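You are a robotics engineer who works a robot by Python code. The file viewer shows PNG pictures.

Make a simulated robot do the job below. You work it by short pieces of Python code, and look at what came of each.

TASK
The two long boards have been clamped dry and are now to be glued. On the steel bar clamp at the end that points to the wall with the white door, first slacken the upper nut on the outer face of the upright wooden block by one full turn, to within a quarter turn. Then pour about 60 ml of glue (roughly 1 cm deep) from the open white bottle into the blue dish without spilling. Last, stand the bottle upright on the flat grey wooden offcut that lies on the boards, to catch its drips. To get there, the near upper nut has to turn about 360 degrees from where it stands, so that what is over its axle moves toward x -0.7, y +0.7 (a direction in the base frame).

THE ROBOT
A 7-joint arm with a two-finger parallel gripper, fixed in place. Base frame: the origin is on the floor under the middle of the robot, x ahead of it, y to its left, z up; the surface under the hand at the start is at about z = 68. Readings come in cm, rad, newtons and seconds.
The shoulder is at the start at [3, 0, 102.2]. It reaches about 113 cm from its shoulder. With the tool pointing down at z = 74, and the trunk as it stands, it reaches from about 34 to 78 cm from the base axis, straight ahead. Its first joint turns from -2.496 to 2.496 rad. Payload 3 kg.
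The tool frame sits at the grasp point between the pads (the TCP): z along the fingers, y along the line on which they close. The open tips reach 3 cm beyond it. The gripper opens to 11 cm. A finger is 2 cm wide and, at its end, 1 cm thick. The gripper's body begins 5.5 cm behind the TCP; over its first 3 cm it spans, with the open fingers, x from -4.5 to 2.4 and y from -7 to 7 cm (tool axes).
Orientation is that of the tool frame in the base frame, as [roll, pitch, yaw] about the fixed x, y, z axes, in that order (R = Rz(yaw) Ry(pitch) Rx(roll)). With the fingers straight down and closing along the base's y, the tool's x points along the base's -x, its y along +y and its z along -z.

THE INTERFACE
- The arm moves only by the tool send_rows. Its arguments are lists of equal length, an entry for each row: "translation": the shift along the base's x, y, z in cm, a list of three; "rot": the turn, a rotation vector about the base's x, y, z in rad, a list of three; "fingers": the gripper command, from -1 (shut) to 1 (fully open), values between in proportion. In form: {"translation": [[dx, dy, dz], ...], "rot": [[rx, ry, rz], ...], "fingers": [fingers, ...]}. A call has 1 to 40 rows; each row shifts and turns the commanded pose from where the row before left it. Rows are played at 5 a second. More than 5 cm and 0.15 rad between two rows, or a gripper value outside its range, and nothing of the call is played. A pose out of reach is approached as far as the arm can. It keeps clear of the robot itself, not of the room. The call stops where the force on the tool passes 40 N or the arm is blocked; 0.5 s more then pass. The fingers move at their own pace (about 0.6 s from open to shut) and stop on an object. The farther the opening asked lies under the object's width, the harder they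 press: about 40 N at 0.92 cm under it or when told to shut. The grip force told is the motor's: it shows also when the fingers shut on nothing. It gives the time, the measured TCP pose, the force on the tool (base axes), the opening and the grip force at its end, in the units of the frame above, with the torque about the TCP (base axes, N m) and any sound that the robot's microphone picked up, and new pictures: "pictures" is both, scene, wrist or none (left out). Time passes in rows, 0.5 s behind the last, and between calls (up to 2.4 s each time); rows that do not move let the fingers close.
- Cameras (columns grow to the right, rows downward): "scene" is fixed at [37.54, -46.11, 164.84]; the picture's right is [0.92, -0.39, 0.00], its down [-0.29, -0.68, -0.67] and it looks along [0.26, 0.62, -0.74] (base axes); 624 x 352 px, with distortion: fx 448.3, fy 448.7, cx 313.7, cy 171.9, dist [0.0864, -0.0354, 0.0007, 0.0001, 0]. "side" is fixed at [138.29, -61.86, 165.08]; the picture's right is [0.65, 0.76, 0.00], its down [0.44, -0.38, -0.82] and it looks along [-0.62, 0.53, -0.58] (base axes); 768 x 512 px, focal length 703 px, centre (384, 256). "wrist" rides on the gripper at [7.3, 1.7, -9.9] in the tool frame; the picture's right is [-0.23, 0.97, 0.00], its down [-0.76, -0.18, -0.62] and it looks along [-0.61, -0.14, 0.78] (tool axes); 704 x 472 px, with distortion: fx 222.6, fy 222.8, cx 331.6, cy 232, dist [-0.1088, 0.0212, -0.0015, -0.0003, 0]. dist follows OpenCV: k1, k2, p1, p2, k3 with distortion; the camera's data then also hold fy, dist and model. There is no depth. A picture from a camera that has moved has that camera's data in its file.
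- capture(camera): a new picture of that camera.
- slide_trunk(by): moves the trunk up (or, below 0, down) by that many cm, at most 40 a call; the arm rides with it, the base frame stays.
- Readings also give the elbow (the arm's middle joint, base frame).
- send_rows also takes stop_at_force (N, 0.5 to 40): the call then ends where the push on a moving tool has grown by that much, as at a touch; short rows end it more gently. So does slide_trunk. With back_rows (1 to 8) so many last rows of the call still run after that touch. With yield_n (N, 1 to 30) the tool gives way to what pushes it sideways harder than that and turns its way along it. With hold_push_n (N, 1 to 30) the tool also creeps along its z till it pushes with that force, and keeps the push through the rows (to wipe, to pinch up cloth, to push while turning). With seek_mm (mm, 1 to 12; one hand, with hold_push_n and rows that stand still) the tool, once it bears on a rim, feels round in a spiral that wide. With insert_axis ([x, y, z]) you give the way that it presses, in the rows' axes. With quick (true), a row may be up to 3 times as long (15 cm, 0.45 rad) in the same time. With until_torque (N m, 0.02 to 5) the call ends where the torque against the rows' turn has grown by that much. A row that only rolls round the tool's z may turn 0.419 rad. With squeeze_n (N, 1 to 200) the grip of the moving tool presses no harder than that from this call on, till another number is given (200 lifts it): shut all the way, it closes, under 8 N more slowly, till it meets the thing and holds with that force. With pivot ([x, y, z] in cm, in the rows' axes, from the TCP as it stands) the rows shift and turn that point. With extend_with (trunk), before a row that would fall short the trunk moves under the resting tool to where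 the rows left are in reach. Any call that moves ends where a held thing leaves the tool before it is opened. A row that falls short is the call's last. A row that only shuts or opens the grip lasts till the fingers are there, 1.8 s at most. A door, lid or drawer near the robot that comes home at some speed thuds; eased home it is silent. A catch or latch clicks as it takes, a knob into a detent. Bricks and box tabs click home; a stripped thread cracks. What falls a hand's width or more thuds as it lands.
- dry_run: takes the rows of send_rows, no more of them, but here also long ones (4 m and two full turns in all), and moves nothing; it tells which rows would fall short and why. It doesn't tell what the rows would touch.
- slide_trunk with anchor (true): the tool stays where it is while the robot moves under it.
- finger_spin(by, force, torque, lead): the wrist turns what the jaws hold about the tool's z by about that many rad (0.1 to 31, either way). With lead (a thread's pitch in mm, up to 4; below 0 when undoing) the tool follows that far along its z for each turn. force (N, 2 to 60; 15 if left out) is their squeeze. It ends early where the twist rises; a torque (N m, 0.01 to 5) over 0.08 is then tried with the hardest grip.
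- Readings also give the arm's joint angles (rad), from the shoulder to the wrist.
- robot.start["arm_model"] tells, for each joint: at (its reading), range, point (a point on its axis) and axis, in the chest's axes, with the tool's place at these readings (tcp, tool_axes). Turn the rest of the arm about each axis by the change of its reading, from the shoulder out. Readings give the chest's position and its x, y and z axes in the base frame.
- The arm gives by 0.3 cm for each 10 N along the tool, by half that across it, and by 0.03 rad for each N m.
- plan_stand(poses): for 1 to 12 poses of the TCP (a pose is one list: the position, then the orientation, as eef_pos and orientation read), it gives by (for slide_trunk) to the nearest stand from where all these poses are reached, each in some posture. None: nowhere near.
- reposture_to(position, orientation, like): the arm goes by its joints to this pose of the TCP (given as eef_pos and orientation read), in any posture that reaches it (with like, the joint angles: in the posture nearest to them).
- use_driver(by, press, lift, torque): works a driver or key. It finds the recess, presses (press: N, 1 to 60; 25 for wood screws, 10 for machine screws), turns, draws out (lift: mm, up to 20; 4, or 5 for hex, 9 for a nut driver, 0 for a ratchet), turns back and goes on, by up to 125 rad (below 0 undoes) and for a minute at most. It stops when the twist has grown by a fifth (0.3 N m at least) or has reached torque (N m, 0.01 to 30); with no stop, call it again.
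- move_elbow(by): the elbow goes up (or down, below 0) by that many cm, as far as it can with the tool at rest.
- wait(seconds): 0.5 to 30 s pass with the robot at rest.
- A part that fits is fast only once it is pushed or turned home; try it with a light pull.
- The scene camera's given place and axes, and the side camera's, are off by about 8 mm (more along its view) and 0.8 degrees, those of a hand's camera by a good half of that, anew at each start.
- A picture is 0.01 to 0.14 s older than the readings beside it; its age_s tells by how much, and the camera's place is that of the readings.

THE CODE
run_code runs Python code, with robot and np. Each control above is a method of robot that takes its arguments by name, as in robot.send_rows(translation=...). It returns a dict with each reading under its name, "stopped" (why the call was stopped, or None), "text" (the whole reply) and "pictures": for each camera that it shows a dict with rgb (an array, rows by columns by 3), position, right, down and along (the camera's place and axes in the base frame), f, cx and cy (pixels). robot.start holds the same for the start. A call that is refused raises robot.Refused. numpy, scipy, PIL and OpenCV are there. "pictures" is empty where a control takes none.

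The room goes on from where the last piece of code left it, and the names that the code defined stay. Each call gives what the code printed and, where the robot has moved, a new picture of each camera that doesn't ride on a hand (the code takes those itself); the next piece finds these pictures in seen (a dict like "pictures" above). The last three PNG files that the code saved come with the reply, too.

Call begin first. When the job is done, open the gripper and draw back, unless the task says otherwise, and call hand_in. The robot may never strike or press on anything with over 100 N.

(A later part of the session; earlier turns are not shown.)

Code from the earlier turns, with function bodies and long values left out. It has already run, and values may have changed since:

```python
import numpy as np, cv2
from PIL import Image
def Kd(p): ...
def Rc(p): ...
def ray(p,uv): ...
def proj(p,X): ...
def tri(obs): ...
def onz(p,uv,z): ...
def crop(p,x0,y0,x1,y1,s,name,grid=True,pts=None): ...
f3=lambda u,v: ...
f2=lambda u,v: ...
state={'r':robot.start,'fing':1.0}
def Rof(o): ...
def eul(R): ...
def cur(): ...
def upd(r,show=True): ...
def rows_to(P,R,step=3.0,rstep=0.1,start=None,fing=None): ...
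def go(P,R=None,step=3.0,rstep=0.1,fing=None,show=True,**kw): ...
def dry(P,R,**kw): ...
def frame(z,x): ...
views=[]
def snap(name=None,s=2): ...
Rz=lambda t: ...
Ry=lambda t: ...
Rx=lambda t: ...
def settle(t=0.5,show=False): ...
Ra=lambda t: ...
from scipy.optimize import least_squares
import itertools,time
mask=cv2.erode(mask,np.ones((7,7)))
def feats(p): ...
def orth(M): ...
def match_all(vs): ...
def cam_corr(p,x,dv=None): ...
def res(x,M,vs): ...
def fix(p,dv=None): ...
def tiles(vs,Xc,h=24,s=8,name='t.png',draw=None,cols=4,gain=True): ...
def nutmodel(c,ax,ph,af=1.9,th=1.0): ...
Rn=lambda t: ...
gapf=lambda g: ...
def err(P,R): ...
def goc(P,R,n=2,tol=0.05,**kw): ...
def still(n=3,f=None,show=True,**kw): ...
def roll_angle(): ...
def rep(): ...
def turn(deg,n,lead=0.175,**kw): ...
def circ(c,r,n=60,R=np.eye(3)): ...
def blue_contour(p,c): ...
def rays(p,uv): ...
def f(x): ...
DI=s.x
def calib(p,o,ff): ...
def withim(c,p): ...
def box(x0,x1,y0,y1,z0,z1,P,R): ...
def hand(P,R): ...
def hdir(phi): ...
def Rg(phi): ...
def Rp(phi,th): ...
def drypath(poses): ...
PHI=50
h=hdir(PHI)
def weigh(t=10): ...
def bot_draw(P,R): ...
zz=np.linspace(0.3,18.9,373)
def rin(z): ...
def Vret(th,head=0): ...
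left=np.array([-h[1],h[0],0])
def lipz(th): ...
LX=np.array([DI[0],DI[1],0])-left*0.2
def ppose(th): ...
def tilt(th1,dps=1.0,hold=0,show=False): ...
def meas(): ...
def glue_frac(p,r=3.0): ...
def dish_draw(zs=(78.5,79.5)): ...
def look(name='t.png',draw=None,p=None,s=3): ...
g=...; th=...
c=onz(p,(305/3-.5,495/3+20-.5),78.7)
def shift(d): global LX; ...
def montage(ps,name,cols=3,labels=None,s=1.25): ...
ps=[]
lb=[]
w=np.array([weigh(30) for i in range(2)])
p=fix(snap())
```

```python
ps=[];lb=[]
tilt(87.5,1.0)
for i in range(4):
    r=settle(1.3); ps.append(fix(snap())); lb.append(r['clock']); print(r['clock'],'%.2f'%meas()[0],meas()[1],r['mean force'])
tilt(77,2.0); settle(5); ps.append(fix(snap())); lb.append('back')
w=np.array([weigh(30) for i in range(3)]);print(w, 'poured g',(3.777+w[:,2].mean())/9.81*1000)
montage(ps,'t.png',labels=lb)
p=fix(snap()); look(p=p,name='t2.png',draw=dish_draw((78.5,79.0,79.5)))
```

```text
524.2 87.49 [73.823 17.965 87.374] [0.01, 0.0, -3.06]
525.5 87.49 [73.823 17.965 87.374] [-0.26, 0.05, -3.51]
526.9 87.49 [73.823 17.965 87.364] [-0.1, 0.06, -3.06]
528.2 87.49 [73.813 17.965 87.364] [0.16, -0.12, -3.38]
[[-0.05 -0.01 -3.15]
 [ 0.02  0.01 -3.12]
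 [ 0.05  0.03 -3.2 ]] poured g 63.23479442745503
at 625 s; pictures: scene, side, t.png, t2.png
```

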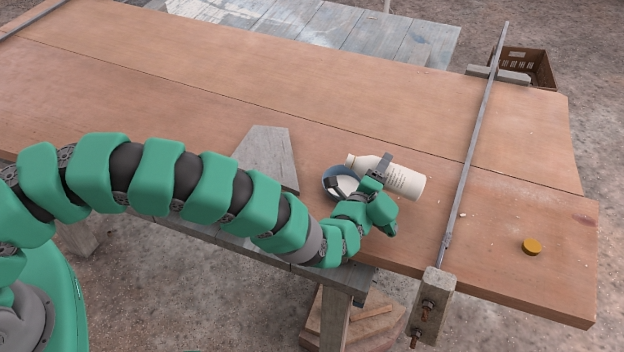

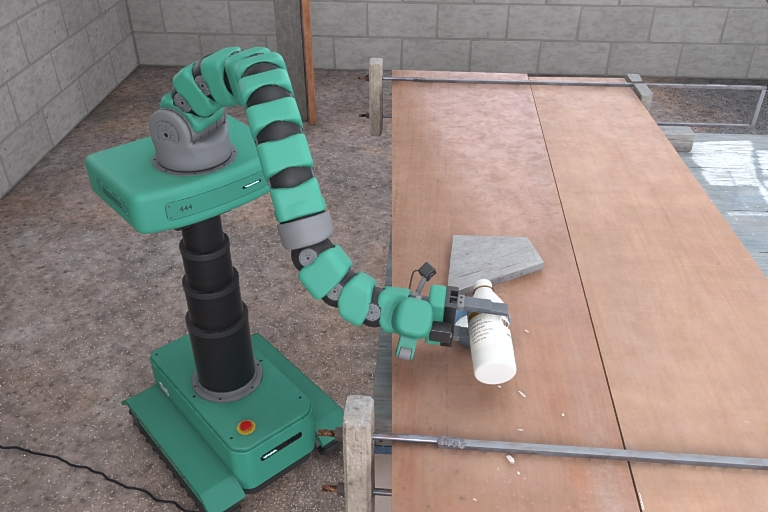

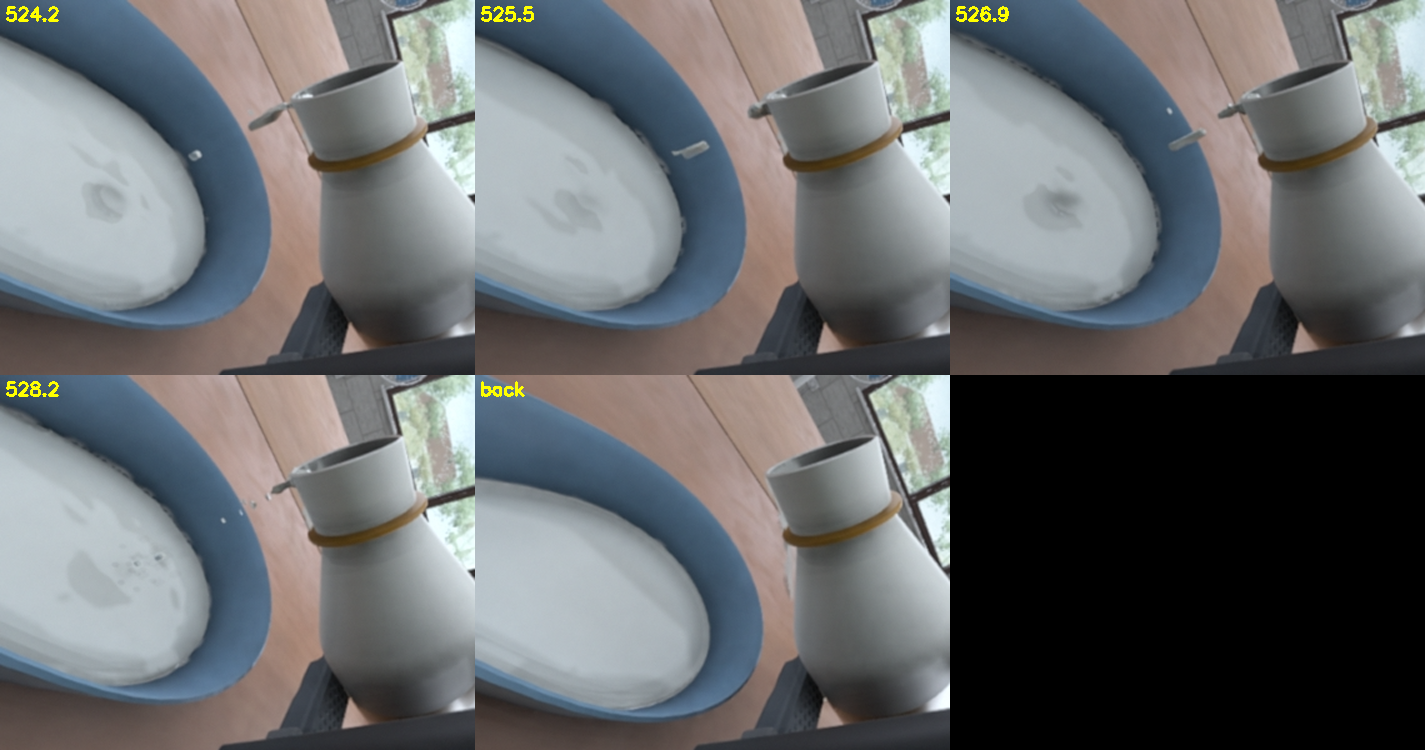

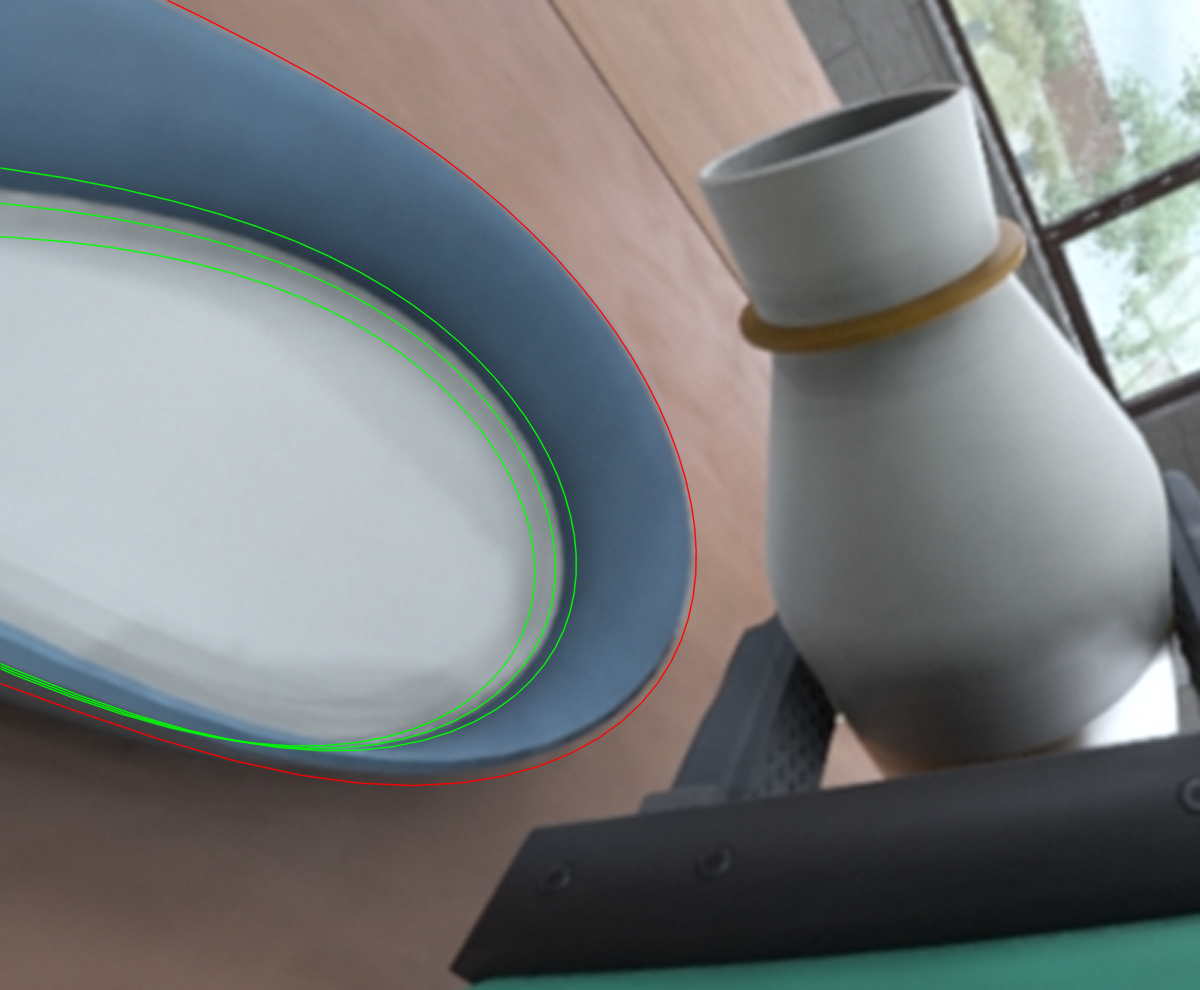

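```python
p63=p
tilt(87.5,1.0,hold=5); print(meas())
tilt(77,2.0); settle(5)
w=np.array([weigh(30) for i in range(4)]);print(w, 'poured g',(3.777+w[:,2].mean())/9.81*1000)
p=fix(snap()); look(p=p,name='t2.png',draw=dish_draw((78.5,79.0,79.5)))
```

```text
(np.float64(87.57838494385912), array([73.813, 17.944, 87.232]))
[[ 0.02 -0.01 -3.15]
 [ 0.02  0.02 -3.16]
 [-0.01 -0.01 -3.15]
 [ 0.01 -0.01 -3.14]] poured g 63.91437308868499
at 755 s; pictures: scene, side, t2.png
```

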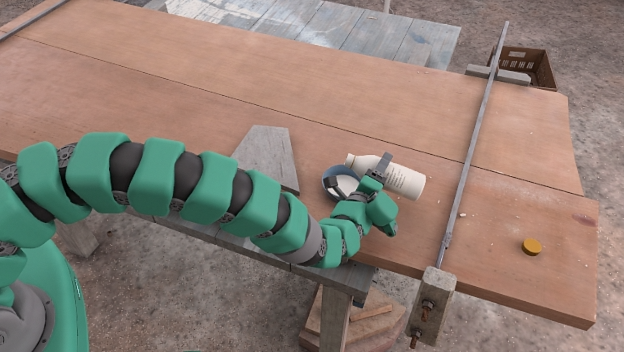

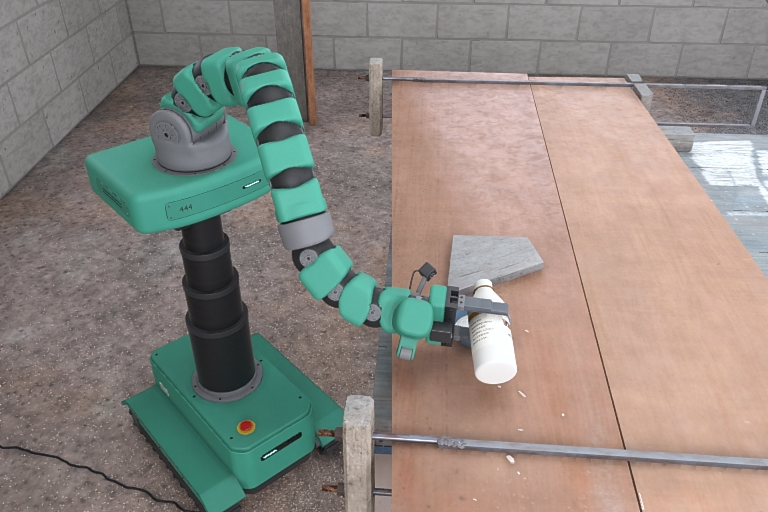

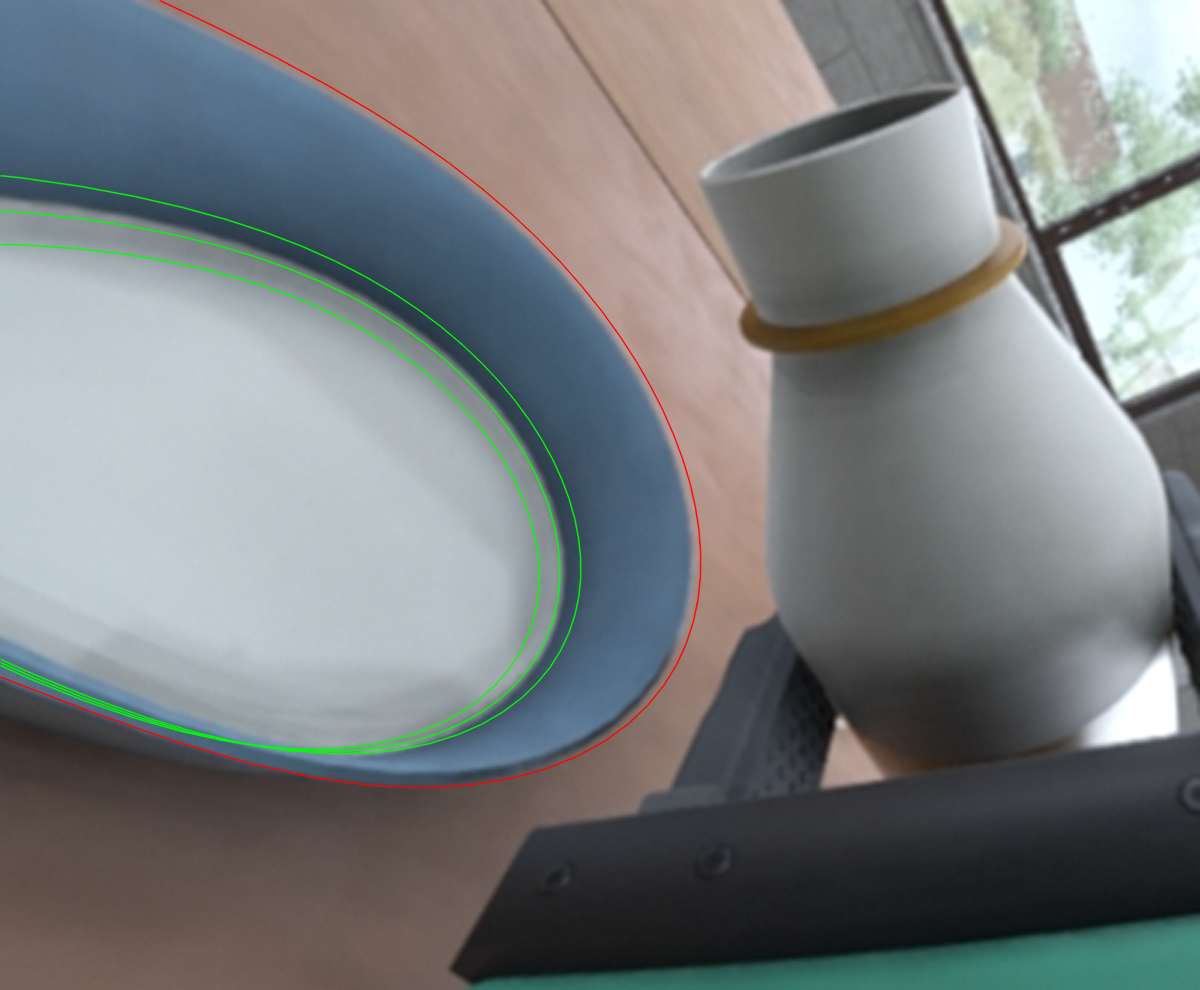

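```python
from scipy.ndimage import map_coordinates, gaussian_filter1d
def unwrap(p,az,zs):
    A,Z=np.meshgrid(np.radians(az),zs); r=4.3+(Z-78.5)*0.32
    Xw=np.c_[(DI[0]+r*np.cos(A)).ravel(),(DI[1]+r*np.sin(A)).ravel(),Z.ravel()]
    uv=proj(p,Xw)
    return np.stack([map_coordinates(p['rgb'][...,c].astype(float),[uv[:,1],uv[:,0]],order=1).reshape(Z.shape) for c in range(3)],-1)
az=np.arange(-30,95,0.5); zs=np.arange(82.6,77.8,-0.02)
cand=[i for i,v in enumerate(views) if abs(np.degrees(np.arccos((v['R']@(Rg(PHI).T@[0,0,1]))[2]))-77)<0.4]
print(cand)
ims=[]
for i in cand:
    q=fix(views[i]);U=unwrap(q,az,zs);ims.append(U)
    b=(U[...,2]-U[...,0])/(U.sum(2)+1); L=U.sum(2)
    out=[]
    for a0 in (0,25,50,75):
        s=(az>a0-8)&(az<a0+8); bb=b[:,s].mean(1); ll=L[:,s].mean(1)
        g=gaussian_filter1d(bb,2,order=1); zr=zs[np.argmax(g*(zs>81))]
        gl=gaussian_filter1d(ll,2,order=1); ze=zs[np.argmax(gl*((zs<80.2)&(zs>78)))]
        out.append((round(zr,2),round(ze,2),round(zr-ze,2)))
    print(i,np.array(out).tolist())
Image.fromarray(np.clip(np.hstack(ims)*1.2,0,255).astype(np.uint8)).save('t.png')
```

```text
[60, 82, 83, 89, 90, 95, 96, 97]
60 [[82.04, 78.38, 3.66], [82.06, 78.42, 3.64], [82.1, 78.46, 3.64], [82.14, 78.5, 3.64]]
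82 [[82.04, 78.4, 3.64], [82.06, 78.44, 3.62], [82.08, 78.46, 3.62], [82.1, 78.48, 3.62]]
83 [[82.04, 78.4, 3.64], [82.08, 78.44, 3.64], [82.08, 78.46, 3.62], [82.12, 78.48, 3.64]]
89 [[81.96, 78.82, 3.14], [81.94, 78.8, 3.14], [81.92, 78.8, 3.12], [81.94, 78.8, 3.14]]
90 [[81.96, 78.82, 3.14], [81.94, 78.8, 3.14], [81.94, 78.78, 3.16], [81.94, 78.78, 3.16]]
95 [[82.1, 79.2, 2.9], [82.12, 79.2, 2.92], [82.14, 79.22, 2.92], [82.14, 79.22, 2.92]]
96 [[82.1, 79.18, 2.92], [82.12, 79.2, 2.92], [82.14, 79.22, 2.92], [82.14, 79.22, 2.92]]
97 [[82.0, 79.08, 2.92], [82.0, 79.08, 2.92], [82.0, 79.1, 2.9], [82.04, 79.12, 2.92]]
at 755 s; pictures: t.png
```

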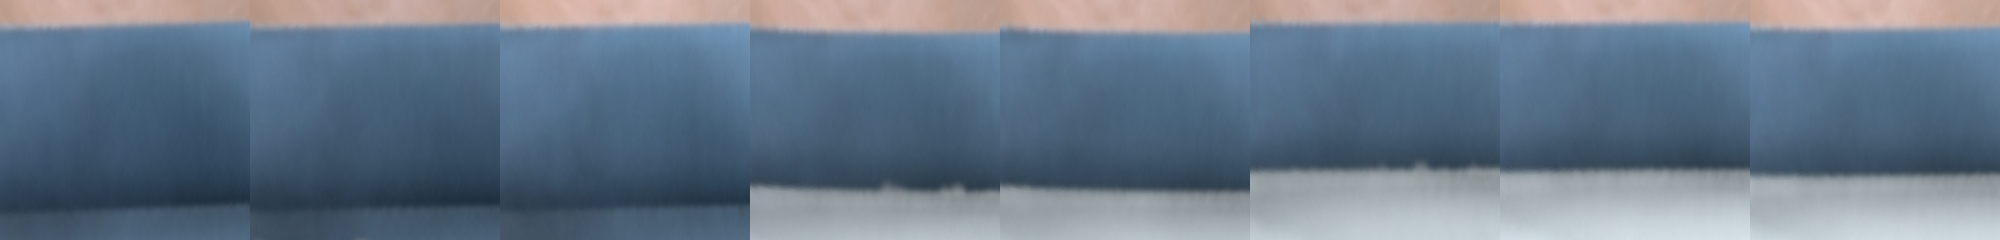

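```python
tilt(70,1.5); settle(2)
def rel(d,step=0.8):
    d=np.array(d,float);n=int(np.ceil(np.linalg.norm(d)/step))
    return upd(robot.send_rows(translation=[(d/n).tolist()]*n,rot=[[0,0,0]]*n,fingers=[-1]*n),False)
P70,R70=cur()
drypath([(P70+[0,0,9],R70),(P70+[0,0,9]+h*6,R70),(P70+[0,0,1],R70),(P70+[0,0,1]-h*14,R70)])
lv=[]
def shot():
    settle(1.0); lv.append(fix(snap())); print(lv[-1]['position'],meas(),state['r']['mean force'],state['r']['stopped'])
shot()
rel([0,0,5]); shot()
rel([0,0,5]); shot()
rel(h*4); shot()
rel(-h*4); rel([0,0,-10]); 
rel(-h*6); shot()
rel(-h*6); shot()
rel(h*12); settle(1); print(meas())
Image.fromarray(np.vstack([np.hstack([q['rgb'][:400,:480] for q in lv[i:i+3]]) for i in (0,3)])).save('t.png')
```

```text
every row is in reach
[68.18  10.726 92.638] (np.float64(70.22508018298802), array([73.754, 17.953, 89.186])) [-0.05, -0.12, -3.17] None
[68.121 10.616 97.679] (np.float64(70.22508018298802), array([73.774, 17.933, 94.196])) [0.14, 0.08, -3.28] None
[ 68.171  10.607 102.46 ] (np.float64(70.22508018298802), array([73.884, 17.923, 99.036])) [0.06, -0.17, -3.16] None
[ 70.761  13.737 102.59 ] (np.float64(70.22508018298802), array([76.414, 21.083, 99.186])) [-0.18, -0.14, -3.06] None
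[64.291  5.986 92.62 ] (np.float64(70.22508018298802), array([69.914, 13.243, 89.166])) [-0.21, -0.05, -3.17] None
[60.44   1.466 92.578] (np.float64(70.22508018298802), array([66.144,  8.893, 89.096])) [0.08, 0.15, -3.47] None
(np.float64(70.22508018298802), array([73.784, 17.993, 89.126]))
at 784 s; pictures: scene, side, t.png
```

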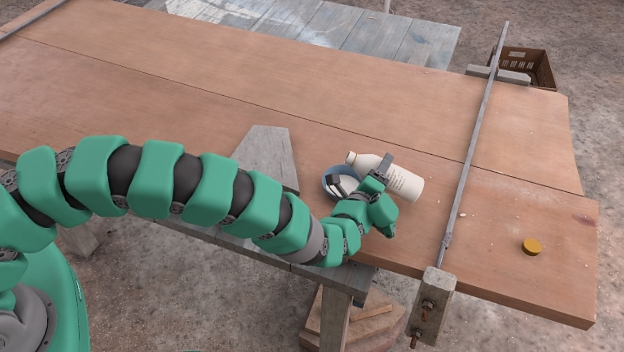

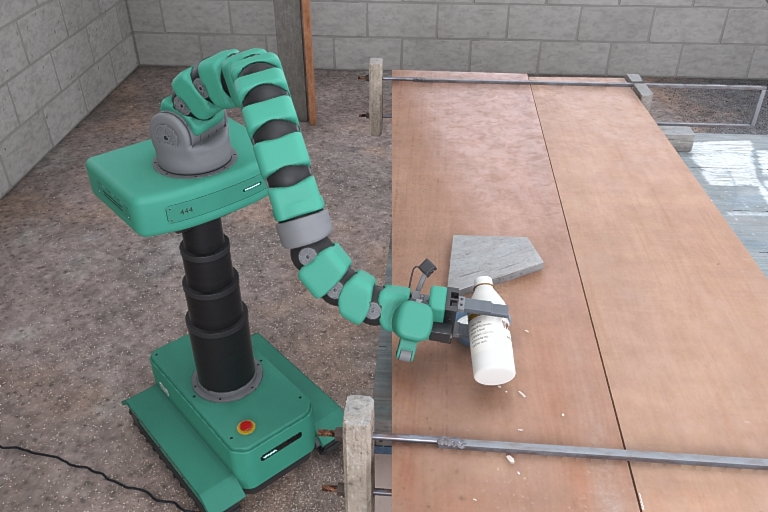

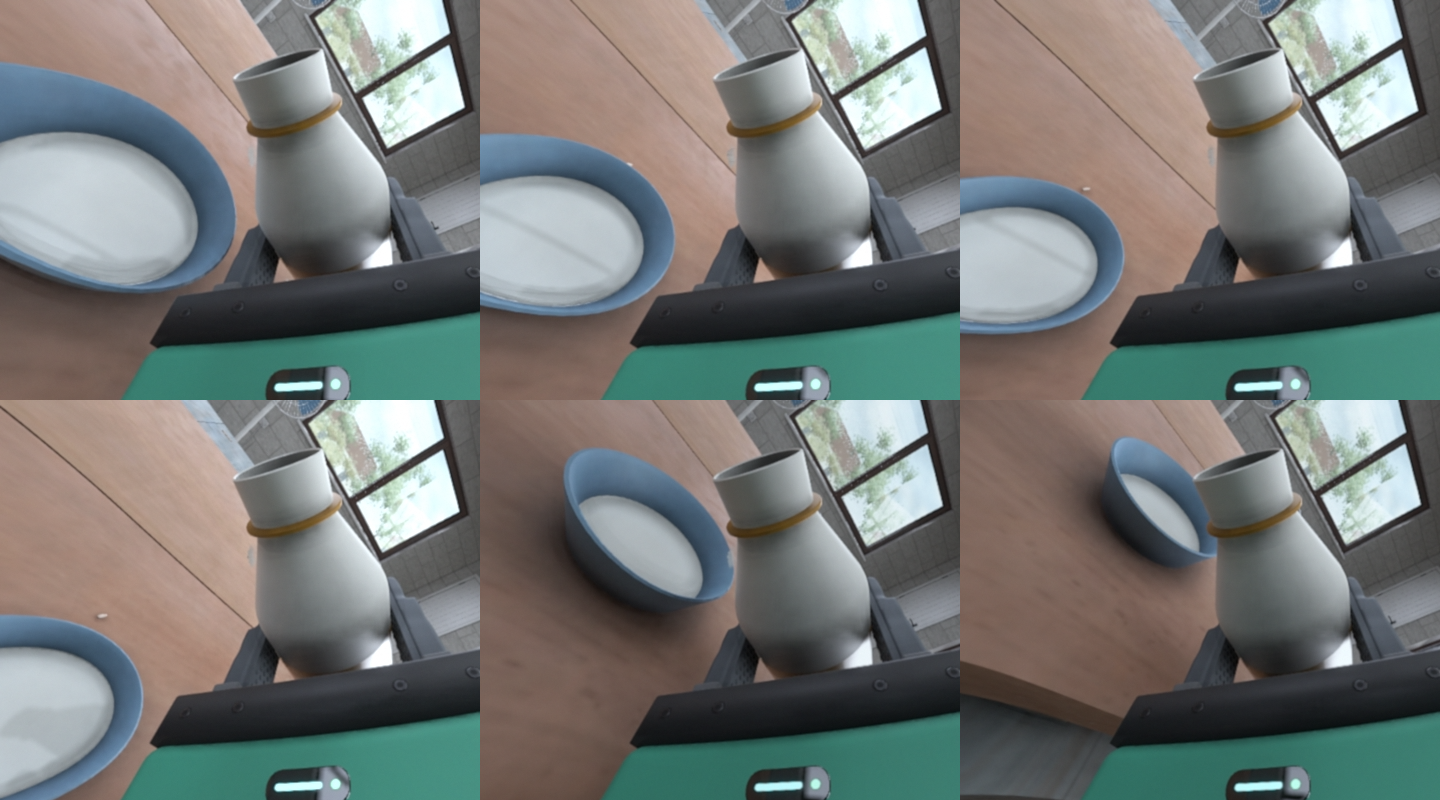

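```python
def edge_pts(p,r,z,kind,azs,span=0.6):
    # search along the image normal of the predicted circle
    c=np.array([DI[0],DI[1],z]);pts=[]
    im=p['rgb'].astype(float); b=(im[...,2]-im[...,0]); L=im.sum(2)
    mm=mask.copy(); cv2.fillPoly(mm,[np.array([[225,40],[340,40],[400,180],[450,290],[200,300],[240,220],[240,130]],np.int32)],0)
    for a_ in azs:
        t=np.radians(a_); e=np.array([np.cos(t),np.sin(t),0]);tg=np.array([-e[1],e[0],0])
        Xs=np.array([c+r*e,c+r*e+0.05*tg,c])
        dc=(Xs[0]-p['position'])@Rc(p)
        if dc[2]<=0 or np.hypot(dc[0],dc[1])/dc[2]>2.3: continue
        u0,u1,uc=proj(p,Xs); tt=(u1-u0); sc_=np.linalg.norm(tt)/0.05; tt/=np.linalg.norm(tt); n=np.array([tt[1],-tt[0]])
        if n@(u0-uc)<0:n=-n
        s=np.arange(-1,1.001,0.02)*max(4,span*sc_*0.7); uv=u0+s[:,None]*n
        if uv.min()<3 or uv[:,0].max()>700 or uv[:,1].max()>468: continue
        if (mm[uv[:,1].astype(int),uv[:,0].astype(int)]==0).any(): continue
        prof_=np.mean([map_coordinates(b if kind=='rim' else L,[(uv+k*tt)[:,1],(uv+k*tt)[:,0]],order=1) for k in (-1,0,1)],0)
        g=-gaussian_filter1d(prof_,0.7/(s[1]-s[0]),order=1,mode='nearest'); k=np.argmax(g)
        if 3<k<len(s)-4: pts.append(uv[k])
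    return np.array(pts)
def vis_az(p,r,z,margin=0.35):
    out=[]
    for a_ in range(0,360,4):
        t=np.radians(a_);Xq=np.array([DI[0]+r*np.cos(t),DI[1]+r*np.sin(t),z]);d=p['position']-Xq
        q=Xq+d*(82.05-z)/d[2]
        if np.hypot(q[0]-DI[0],q[1]-DI[1])<5.3-margin: out.append(a_)
    return out
def rim_az(p):
    out=[]
    for a_ in range(0,360,4):
        t=np.radians(a_);e=np.array([np.cos(t),np.sin(t),0]);Xq=np.array([DI[0],DI[1],82.])+5.55*e;d=p['position']-Xq
        if d@(e-np.array([0,0,0.32]))<-0.5: out.append(a_)
    return out
empt=[fix(views[i]) for i in (0,1,2)]+[fix(v) for v in views[40:72:4] if 'tcp' in v and v['tcp'][0]>78 and v['tcp'][1]>5]
full=[fix(views[96]),fix(views[97])]+lv
print(len(empt),len(full))
data=[]
for kind,lst in (('e',empt),('f',full)):
    for q in lst:
        rp=edge_pts(q,5.55,82.0,'rim',rim_az(q))
        r_,z_=(4.3,78.42) if kind=='e' else (4.45,79.15)
        ep=edge_pts(q,r_,z_,'edge',vis_az(q,r_,z_),span=0.5)
        data.append((kind,q,rp,ep,rays(q,rp),rays(q,ep)))
tt_=np.linspace(0,2*np.pi,1440,endpoint=False)
def circ_dist(o,v,c,r):
    # signed least distance between rays and a horizontal circle (+ outside)
    v=v/np.linalg.norm(v,axis=1,keepdims=True)
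    q=o+v*((c[2]-o[2])/v[:,2])[:,None]; e=q[:,:2]-c[:2]; an=np.arctan2(e[:,1],e[:,0])
    for it in range(4):
        Xc=c+r*np.c_[np.cos(an),np.sin(an),0*an]; tg=np.c_[-np.sin(an),np.cos(an),0*an]
        n=np.cross(tg,v); n/=np.linalg.norm(n,axis=1,keepdims=True)
        w=Xc-o; w=w-v*(w*v).sum(1,keepdims=True); tp_=tg-v*(tg*v).sum(1,keepdims=True)
        an=an-(w*tp_).sum(1)/(tp_*tp_).sum(1)/r
    Xc=c+r*np.c_[np.cos(an),np.sin(an),0*an]
    n*=np.sign(n[:,0]*np.cos(an)+n[:,1]*np.sin(an))[:,None]
    return ((o-Xc)*n).sum(1)
def resid(x,rho=None):
    cx,cy,zr,rr_,zf,rf,zl,rl,rm=x[:9]
    if rho is not None: rm=rho
    out=[]
    for i,(kind,q,rp,ep,vr,ve) in enumerate(data):
        o=q['position']+x[9+3*i:12+3*i]
        out.append(circ_dist(o,vr,np.array([cx,cy,zr]),rr_)/0.03)
        if kind=='e': out.append(circ_dist(o,ve,np.array([cx,cy,zf]),rf)/0.04)
        else: out.append((circ_dist(o,ve,np.array([cx,cy,zl]),rl)-rm)/0.03)
    out=np.concatenate(out); out=np.sign(out)*np.sqrt(np.log1p(out**2))
    return np.r_[out,x[9:]/0.1,(x[8]-0.2)/0.5]
x0=np.r_[DI[0],DI[1],82,5.55,78.42,4.3,79.1,4.3,0.2,np.zeros(3*len(data))]
for rho in (None,0,0.2,0.4):
    s=least_squares(resid,x0,kwargs=dict(rho=rho));x=s.x;rm=x[8] if rho is None else rho
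    print(rho,x[:9],'cost %.1f'%s.cost,'top depth %.2f'%(x[6]+rm-x[4]),'outer R %.2f'%(x[7]+rm))
ims=[]
for kind,q,rp,ep,_,_ in data[-8:]:
    im=cv2.resize(q['rgb'][:360,:320],None,fx=1.5,fy=1.5,interpolation=cv2.INTER_CUBIC)
    for u in rp: cv2.circle(im,tuple(((u+.5)*1.5).astype(int)),1,(255,0,0),-1)
    for u in ep: cv2.circle(im,tuple(((u+.5)*1.5).astype(int)),1,(0,255,0),-1)
    ims.append(im)
Image.fromarray(np.vstack([np.hstack(ims[:4]),np.hstack(ims[4:])])).save('t.png')
```

```text
11 8
Traceback (most recent call last):
  File "code37", line 43, in <module>
    data.append((kind,q,rp,ep,rays(q,rp),rays(q,ep)))
                              ~~~~^^^^^^
  File "code20", line 13, in rays
    K,d=Kd(p); n=cv2.undistortPointsIter(np.array(uv,float)[:,None,:],K,d,None,None,(3,100,1e-10))[:,0]
                                         ~~~~~~~~~~~~~~~~~~^^^^^^^^^^
IndexError: too many indices for array: array is 1-dimensional, but 2 were indexed
at 784 s; pictures: none, as the robot has not moved
```

```python
data=[]
for kind,lst in (('e',empt),('f',full)):
    for q in lst:
        rp=edge_pts(q,5.55,82.0,'rim',rim_az(q))
        r_,z_=(4.3,78.42) if kind=='e' else (4.45,79.15)
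        ep=edge_pts(q,r_,z_,'edge',vis_az(q,r_,z_),span=0.5)
        print(kind,q['position'],len(rp),len(ep))
        if len(rp)>8 and len(ep)>8: data.append((kind,q,rp,ep,rays(q,rp),rays(q,ep)))
def circ_dist(o,v,c,r):
    v=v/np.linalg.norm(v,axis=1,keepdims=True)
    q=o+v*((c[2]-o[2])/v[:,2])[:,None]; e=q[:,:2]-c[:2]; an=np.arctan2(e[:,1],e[:,0])
    for it in range(4):
        Xc=c+r*np.c_[np.cos(an),np.sin(an),0*an]; tg=np.c_[-np.sin(an),np.cos(an),0*an]
        w=Xc-o; w=w-v*(w*v).sum(1,keepdims=True); tp_=tg-v*(tg*v).sum(1,keepdims=True)
        an=an-(w*tp_).sum(1)/(tp_*tp_).sum(1)/r
    Xc=c+r*np.c_[np.cos(an),np.sin(an),0*an]; tg=np.c_[-np.sin(an),np.cos(an),0*an]
    n=np.cross(tg,v); n/=np.linalg.norm(n,axis=1,keepdims=True)
    n*=np.sign(n[:,0]*np.cos(an)+n[:,1]*np.sin(an))[:,None]
    return ((o-Xc)*n).sum(1)
def resid(x,rho=None):
    cx,cy,zr,rr_,zf,rf,zl,rl,rm=x[:9]
    if rho is not None: rm=rho
    out=[]
    for i,(kind,q,rp,ep,vr,ve) in enumerate(data):
        o=q['position']+x[9+3*i:12+3*i]
        out.append(circ_dist(o,vr,np.array([cx,cy,zr]),rr_)/0.03)
        if kind=='e': out.append(circ_dist(o,ve,np.array([cx,cy,zf]),rf)/0.04)
        else: out.append((circ_dist(o,ve,np.array([cx,cy,zl]),rl)-rm)/0.03)
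    out=np.concatenate(out); out=np.sign(out)*np.sqrt(np.log1p(out**2))
    return np.r_[out,x[9:]/0.1,(x[8]-0.2)/0.5]
x0=np.r_[DI[0],DI[1],82,5.55,78.42,4.3,79.1,4.3,0.2,np.zeros(3*len(data))]
for rho in (None,0,0.2,0.4):
    s=least_squares(resid,x0,kwargs=dict(rho=rho));x=s.x;rm=x[8] if rho is None else rho
    print(rho,x[:9],'cost %.1f'%s.cost,'top depth %.2f'%(x[6]+rm-x[4]),'outer R %.2f'%(x[7]+rm))
ims=[]
for kind,q,rp,ep,_,_ in data[-8:]:
    im=cv2.resize(q['rgb'][:360,:320],None,fx=1.5,fy=1.5,interpolation=cv2.INTER_CUBIC)
    for u in rp: cv2.circle(im,tuple(((u+.5)*1.5).astype(int)),1,(255,0,0),-1)
    for u in ep: cv2.circle(im,tuple(((u+.5)*1.5).astype(int)),1,(0,255,0),-1)
    ims.append(im)
Image.fromarray(np.vstack([np.hstack(ims[:4]),np.hstack(ims[4:])])).save('t.png')
```

```text
e [ 52.213  20.548 120.303] 0 0
e [ 63.404  12.578 116.733] 41 37
e [ 63.275  33.106 114.742] 0 0
e [69.429  9.665 95.929] 53 48
e [69.035 10.014 93.626] 38 55
e [68.639 10.227 92.693] 41 50
e [68.484 10.4   92.039] 41 49
e [68.49  10.325 91.874] 43 47
e [68.316 10.629 91.602] 41 48
e [68.252 10.502 91.171] 43 46
e [68.329 10.625 90.887] 46 44
f [67.865 11.062 91.619] 40 51
f [67.744 11.081 91.515] 38 51
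f [68.18  10.726 92.638] 38 55
f [68.121 10.616 97.679] 54 55
f [ 68.171  10.607 102.46 ] 62 56
f [ 70.761  13.737 102.59 ] 49 47
f [64.291  5.986 92.62 ] 38 46
f [60.44   1.466 92.578] 24 32
None [74.144 17.629 81.988  5.604 78.402  4.302 79.193  4.581 -0.081] cost 130.0 top depth 0.71 outer R 4.50
0 [74.144 17.63  81.985  5.605 78.399  4.303 79.15   4.508  0.2  ] cost 131.1 top depth 0.75 outer R 4.51
0.2 [74.146 17.633 81.975  5.609 78.386  4.306 79.044  4.327  0.2  ] cost 144.2 top depth 0.86 outer R 4.53
0.4 [74.15  17.639 81.961  5.616 78.368  4.311 78.933  4.149  0.2  ] cost 168.3 top depth 0.97 outer R 4.55
at 784 s; pictures: t.png
```

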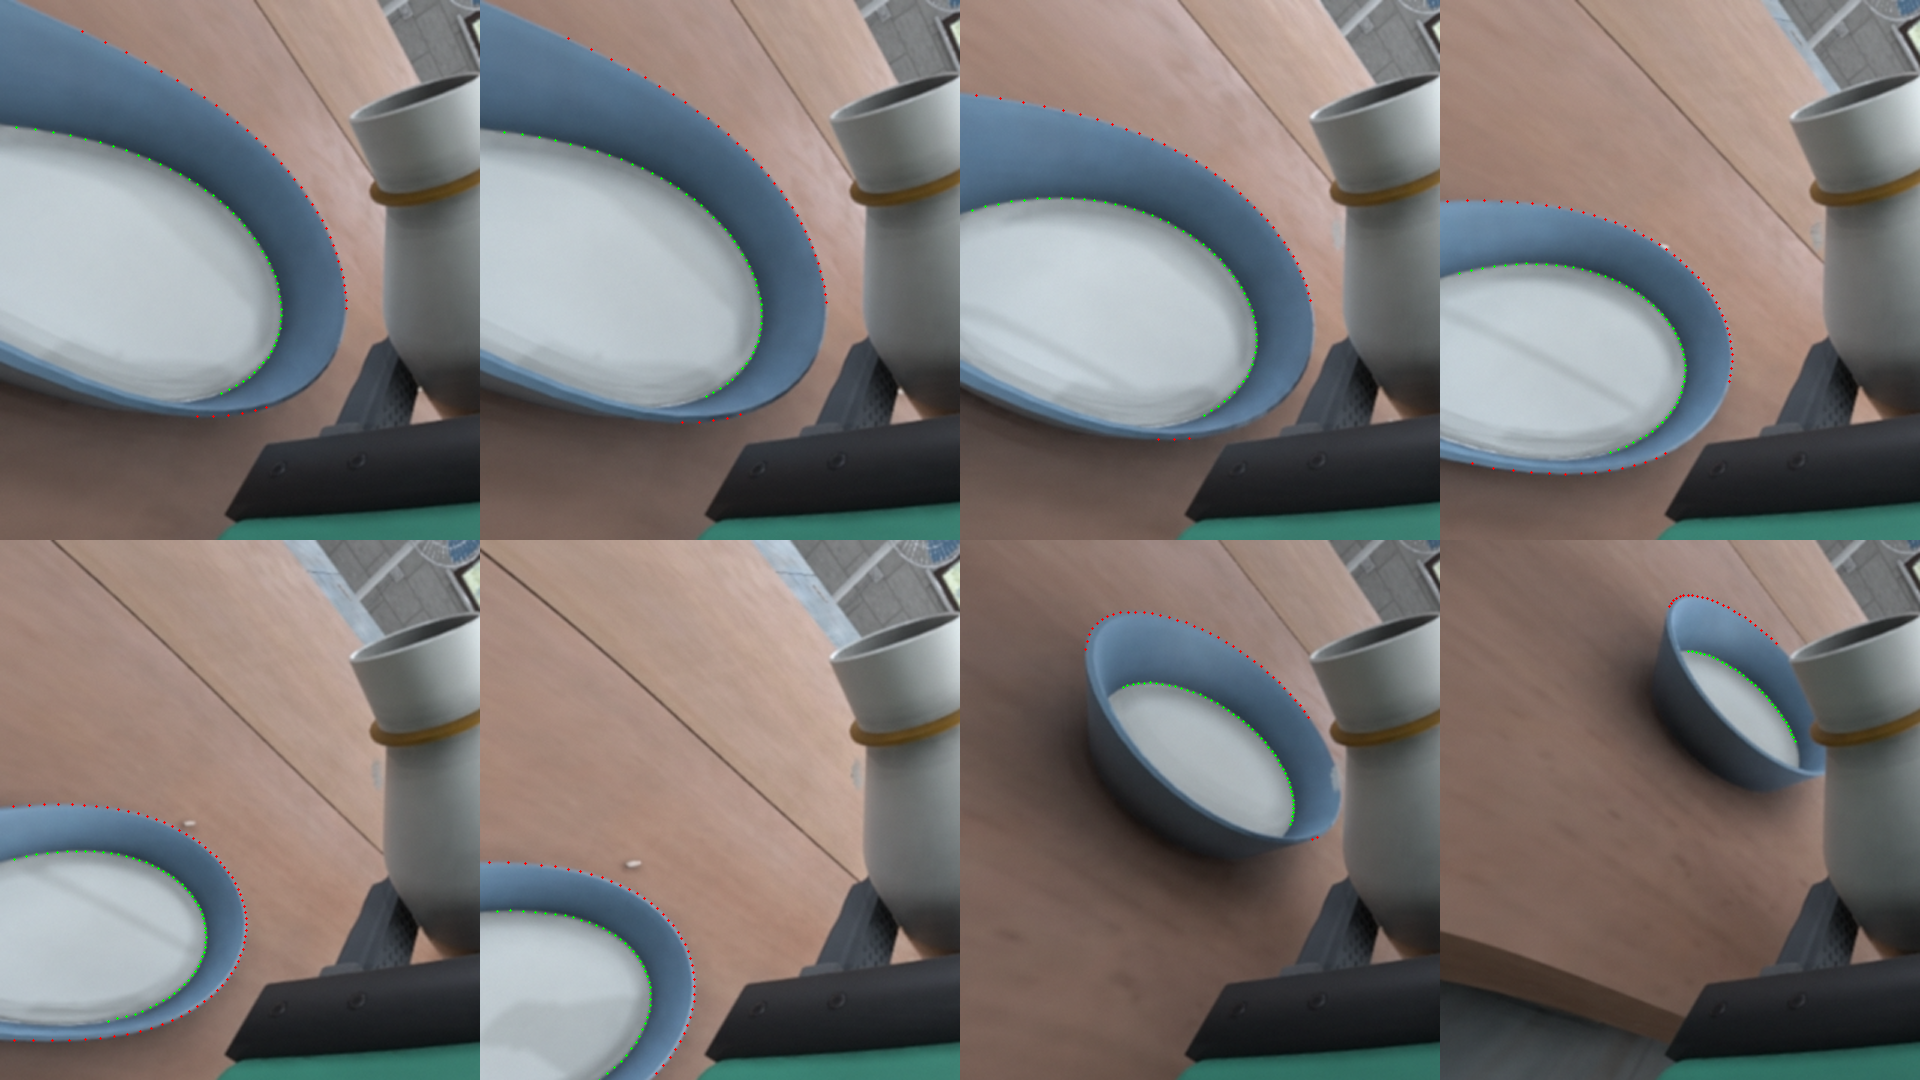

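```python
from scipy.optimize import brentq
def liq(th,Vv,k=1.0):
    t=np.radians(th); r=rin(zz)*k; dz=zz[1]-zz[0]
    def parts(lev):
        s0=np.clip((zz*np.cos(t)-lev)/np.sin(t)/r,-1,1)
        A=r**2*(np.arccos(s0)-s0*np.sqrt(1-s0**2)); S=2/3*r**3*(1-s0**2)**1.5
        return A,S
    lev=brentq(lambda l:parts(l)[0].sum()*dz-Vv,-10,30)
    A,S=parts(lev); return (A*zz).sum()/A.sum(),S.sum()/A.sum()
def Mom(th,rho,mb,db=8.5,k=1.0,mt=321.):
    t=np.radians(th); ml=mt-mb; cz,cs=liq(th,ml/rho,k)
    return (ml*((10.4-cz)*np.sin(t)-cs*np.cos(t))+mb*(10.4-db)*np.sin(t))*9.81e-5
ths=[30,45,55,65,72,77,82]
for rho,mb in ((1.1,35),(1.1,50),(1.1,80),(1.2,50),(1.4,35),(1.4,50),(1.4,80)):
    print(rho,mb,np.round([Mom(t,rho,mb) for t in ths],4))
t0_=time.time(); ms=[settle(0.5)['moment'] for i in range(20)]; print(time.time()-t0_,np.mean(ms,0)@h,np.std(ms,0),Mom(70.2,1.1,50),Mom(70.2,1.4,50))
```

```text
1.1 35 [0.085 0.118 0.133 0.136 0.127 0.117 0.103]
1.1 50 [0.085 0.118 0.132 0.135 0.126 0.116 0.102]
1.1 80 [0.083 0.115 0.129 0.131 0.123 0.113 0.101]
1.2 50 [0.088 0.122 0.137 0.139 0.13  0.119 0.105]
1.4 35 [0.095 0.132 0.147 0.149 0.139 0.127 0.111]
1.4 50 [0.093 0.129 0.144 0.146 0.137 0.125 0.11 ]
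1.4 80 [0.089 0.123 0.137 0.14  0.132 0.122 0.107]
15.258005619049072 0.138989967425684 [0.017 0.02  0.017] 0.12898067184331205 0.1397249631500411
at 794 s; pictures: scene, side
```

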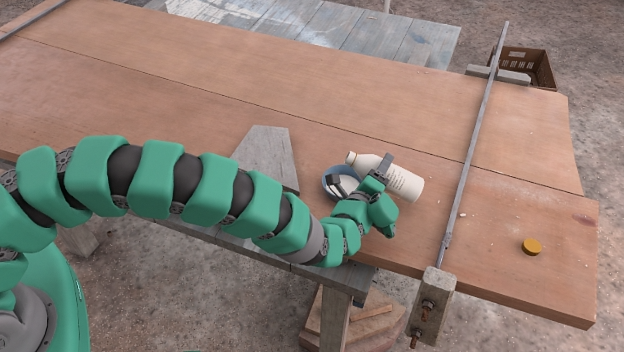

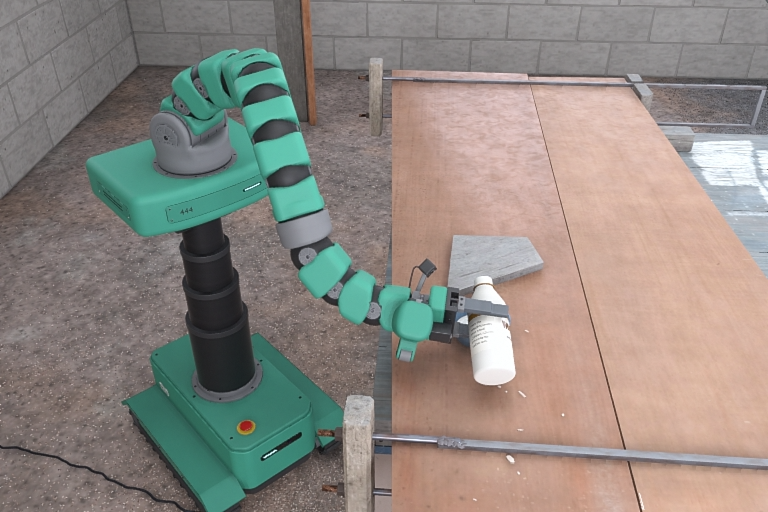

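```python
rs=[settle(0.5) for i in range(140)]
ms2=np.array(ms+[r['moment'] for r in rs])@h
print(ms2.mean(),ms2.std()/np.sqrt(len(ms2)), np.mean([r['mean force'] for r in rs],0))
for k in (0.97,1.0,1.03):
    print(k,[(rho,mb,round(Mom(70.2,rho,mb,k=k),4)) for rho in (1.1,1.25,1.4) for mb in (35,60)])
```

```text
0.13996566424037798 0.0016379022873942435 [ 0.025  0.009 -3.188]
0.97 [(1.1, 35, np.float64(0.1289)), (1.1, 60, np.float64(0.127)), (1.25, 35, np.float64(0.1356)), (1.25, 60, np.float64(0.1327)), (1.4, 35, np.float64(0.1411)), (1.4, 60, np.float64(0.1376))]
1.0 [(1.1, 35, np.float64(0.1303)), (1.1, 60, np.float64(0.128)), (1.25, 35, np.float64(0.1366)), (1.25, 60, np.float64(0.1335)), (1.4, 35, np.float64(0.1419)), (1.4, 60, np.float64(0.1382))]
1.03 [(1.1, 35, np.float64(0.1314)), (1.1, 60, np.float64(0.1287)), (1.25, 35, np.float64(0.1373)), (1.25, 60, np.float64(0.134)), (1.4, 35, np.float64(0.1424)), (1.4, 60, np.float64(0.1386))]
at 865 s; pictures: scene, side
```

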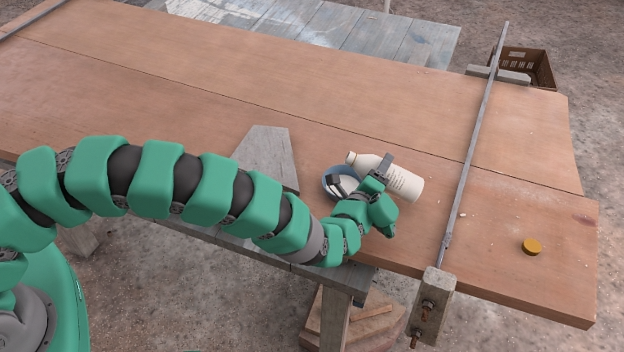

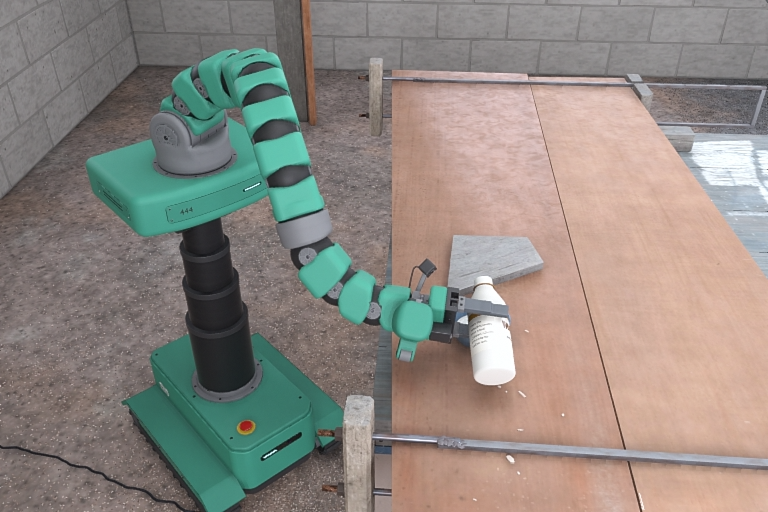

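```python
def depth(q):
    U=unwrap(q,az,zs); b=(U[...,2]-U[...,0])/(U.sum(2)+1); L=U.sum(2); out=[]
    for a0 in (0,25,50,75):
        s=(az>a0-8)&(az<a0+8)
        zr=zs[np.argmax(gaussian_filter1d(b[:,s].mean(1),2,order=1)*(zs>81))]
        ze=zs[np.argmax(gaussian_filter1d(L[:,s].mean(1),2,order=1)*((zs<80.2)&(zs>78)))]
        out.append(3.635-(zr-ze))
    return np.round(out,2)
tilt(77,1.0); settle(2); print(meas(),depth(fix(snap())))
ps=[];lb=[]
tilt(88.3,1.0)
for i in range(3):
    r=settle(1.15); ps.append(fix(snap())); lb.append(r['clock']); print(r['clock'],'%.2f'%meas()[0],meas()[1],r['mean force'])
tilt(77,2.0); settle(5)
w=np.array([weigh(30) for i in range(3)]);print(w, 'poured g',(3.777+w[:,2].mean())/9.81*1000)
p=fix(snap()); print(depth(p)); ps.append(p); lb.append('back')
montage(ps,'t.png',labels=lb,cols=2)
```

```text
(np.float64(77.04036084824563), array([73.796, 17.868, 87.972])) [0.74 0.74 0.74 0.72]
872.9 88.47 [73.719 17.95  87.058] [-0.04, 0.17, -2.95]
874.1 88.47 [73.719 17.95  87.048] [0.04, 0.08, -3.0]
875.2 88.47 [73.719 17.95  87.048] [-0.19, -0.05, -3.02]
[[-0.01  0.03 -3.05]
 [ 0.02  0.04 -3.03]
 [ 0.04  0.   -3.02]] poured g 75.80699966021069
[0.88 0.86 0.86 0.84]
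at 972 s; pictures: scene, side, t.png
```

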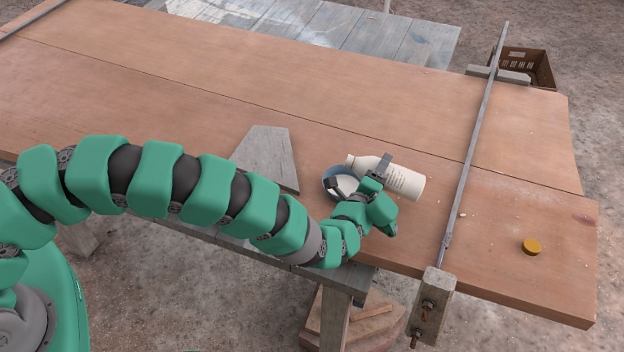

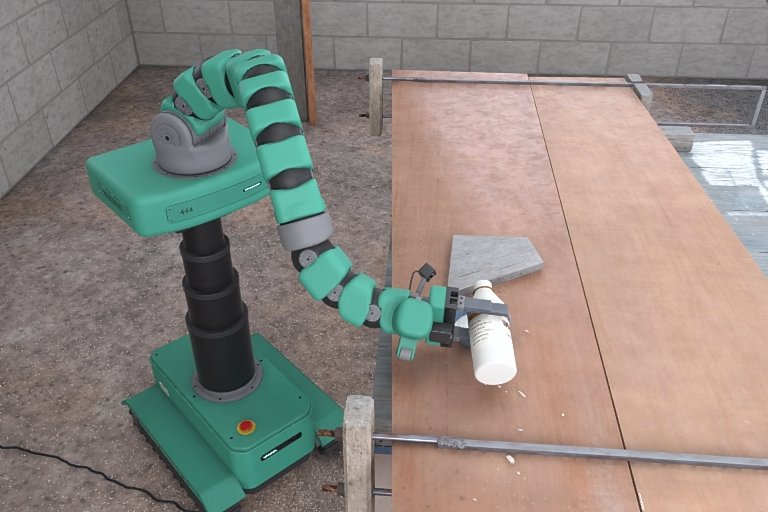

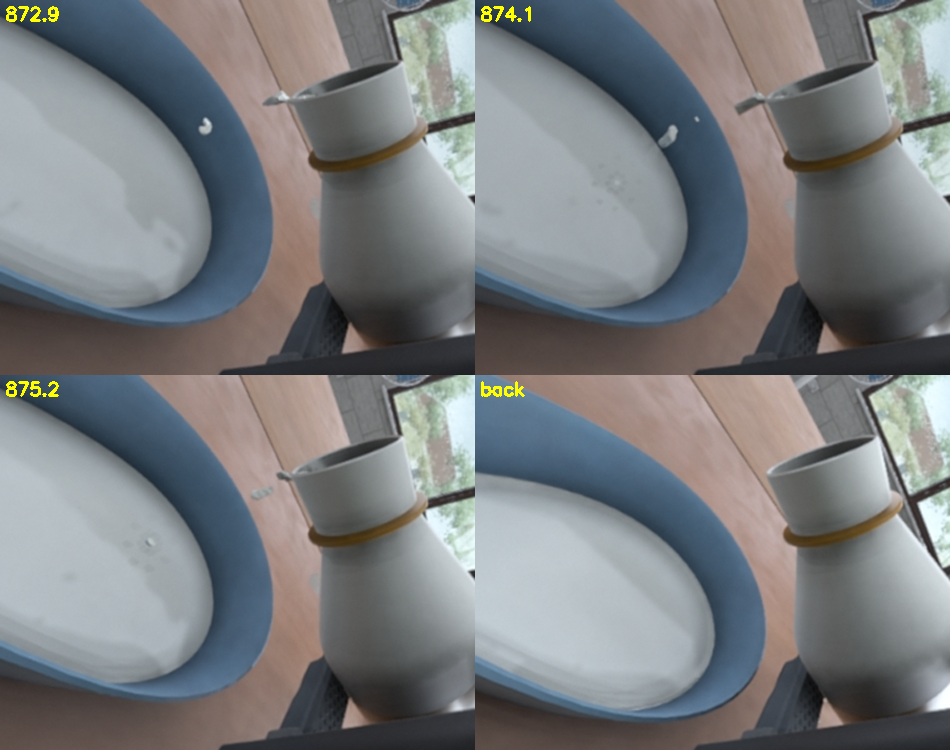

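```python
tilt(88.8,1.0); r=settle(1.6); print(meas())
tilt(77,2.0); settle(5)
w=np.array([weigh(30) for i in range(3)]);print(w, 'poured g',(3.777+w[:,2].mean())/9.81*1000)
p=fix(snap()); d_=depth(p); print(d_)
hh=d_.mean()+0.02; r1=4.3+0.28*hh; print('ml by shape',np.pi*hh/3*(4.3**2+4.3*r1+r1**2))
look(p=p,name='t2.png')
```

```text
(np.float64(88.90272513921481), array([73.84 , 18.036, 86.983]))
[[ 0.    0.   -2.95]
 [-0.03 -0.03 -2.99]
 [-0.01 -0.02 -2.96]] poured g 82.60278627251104
[0.94 0.94 0.94 0.94]
ml by shape 59.32309463331265
at 1073 s; pictures: scene, side, t2.png
```

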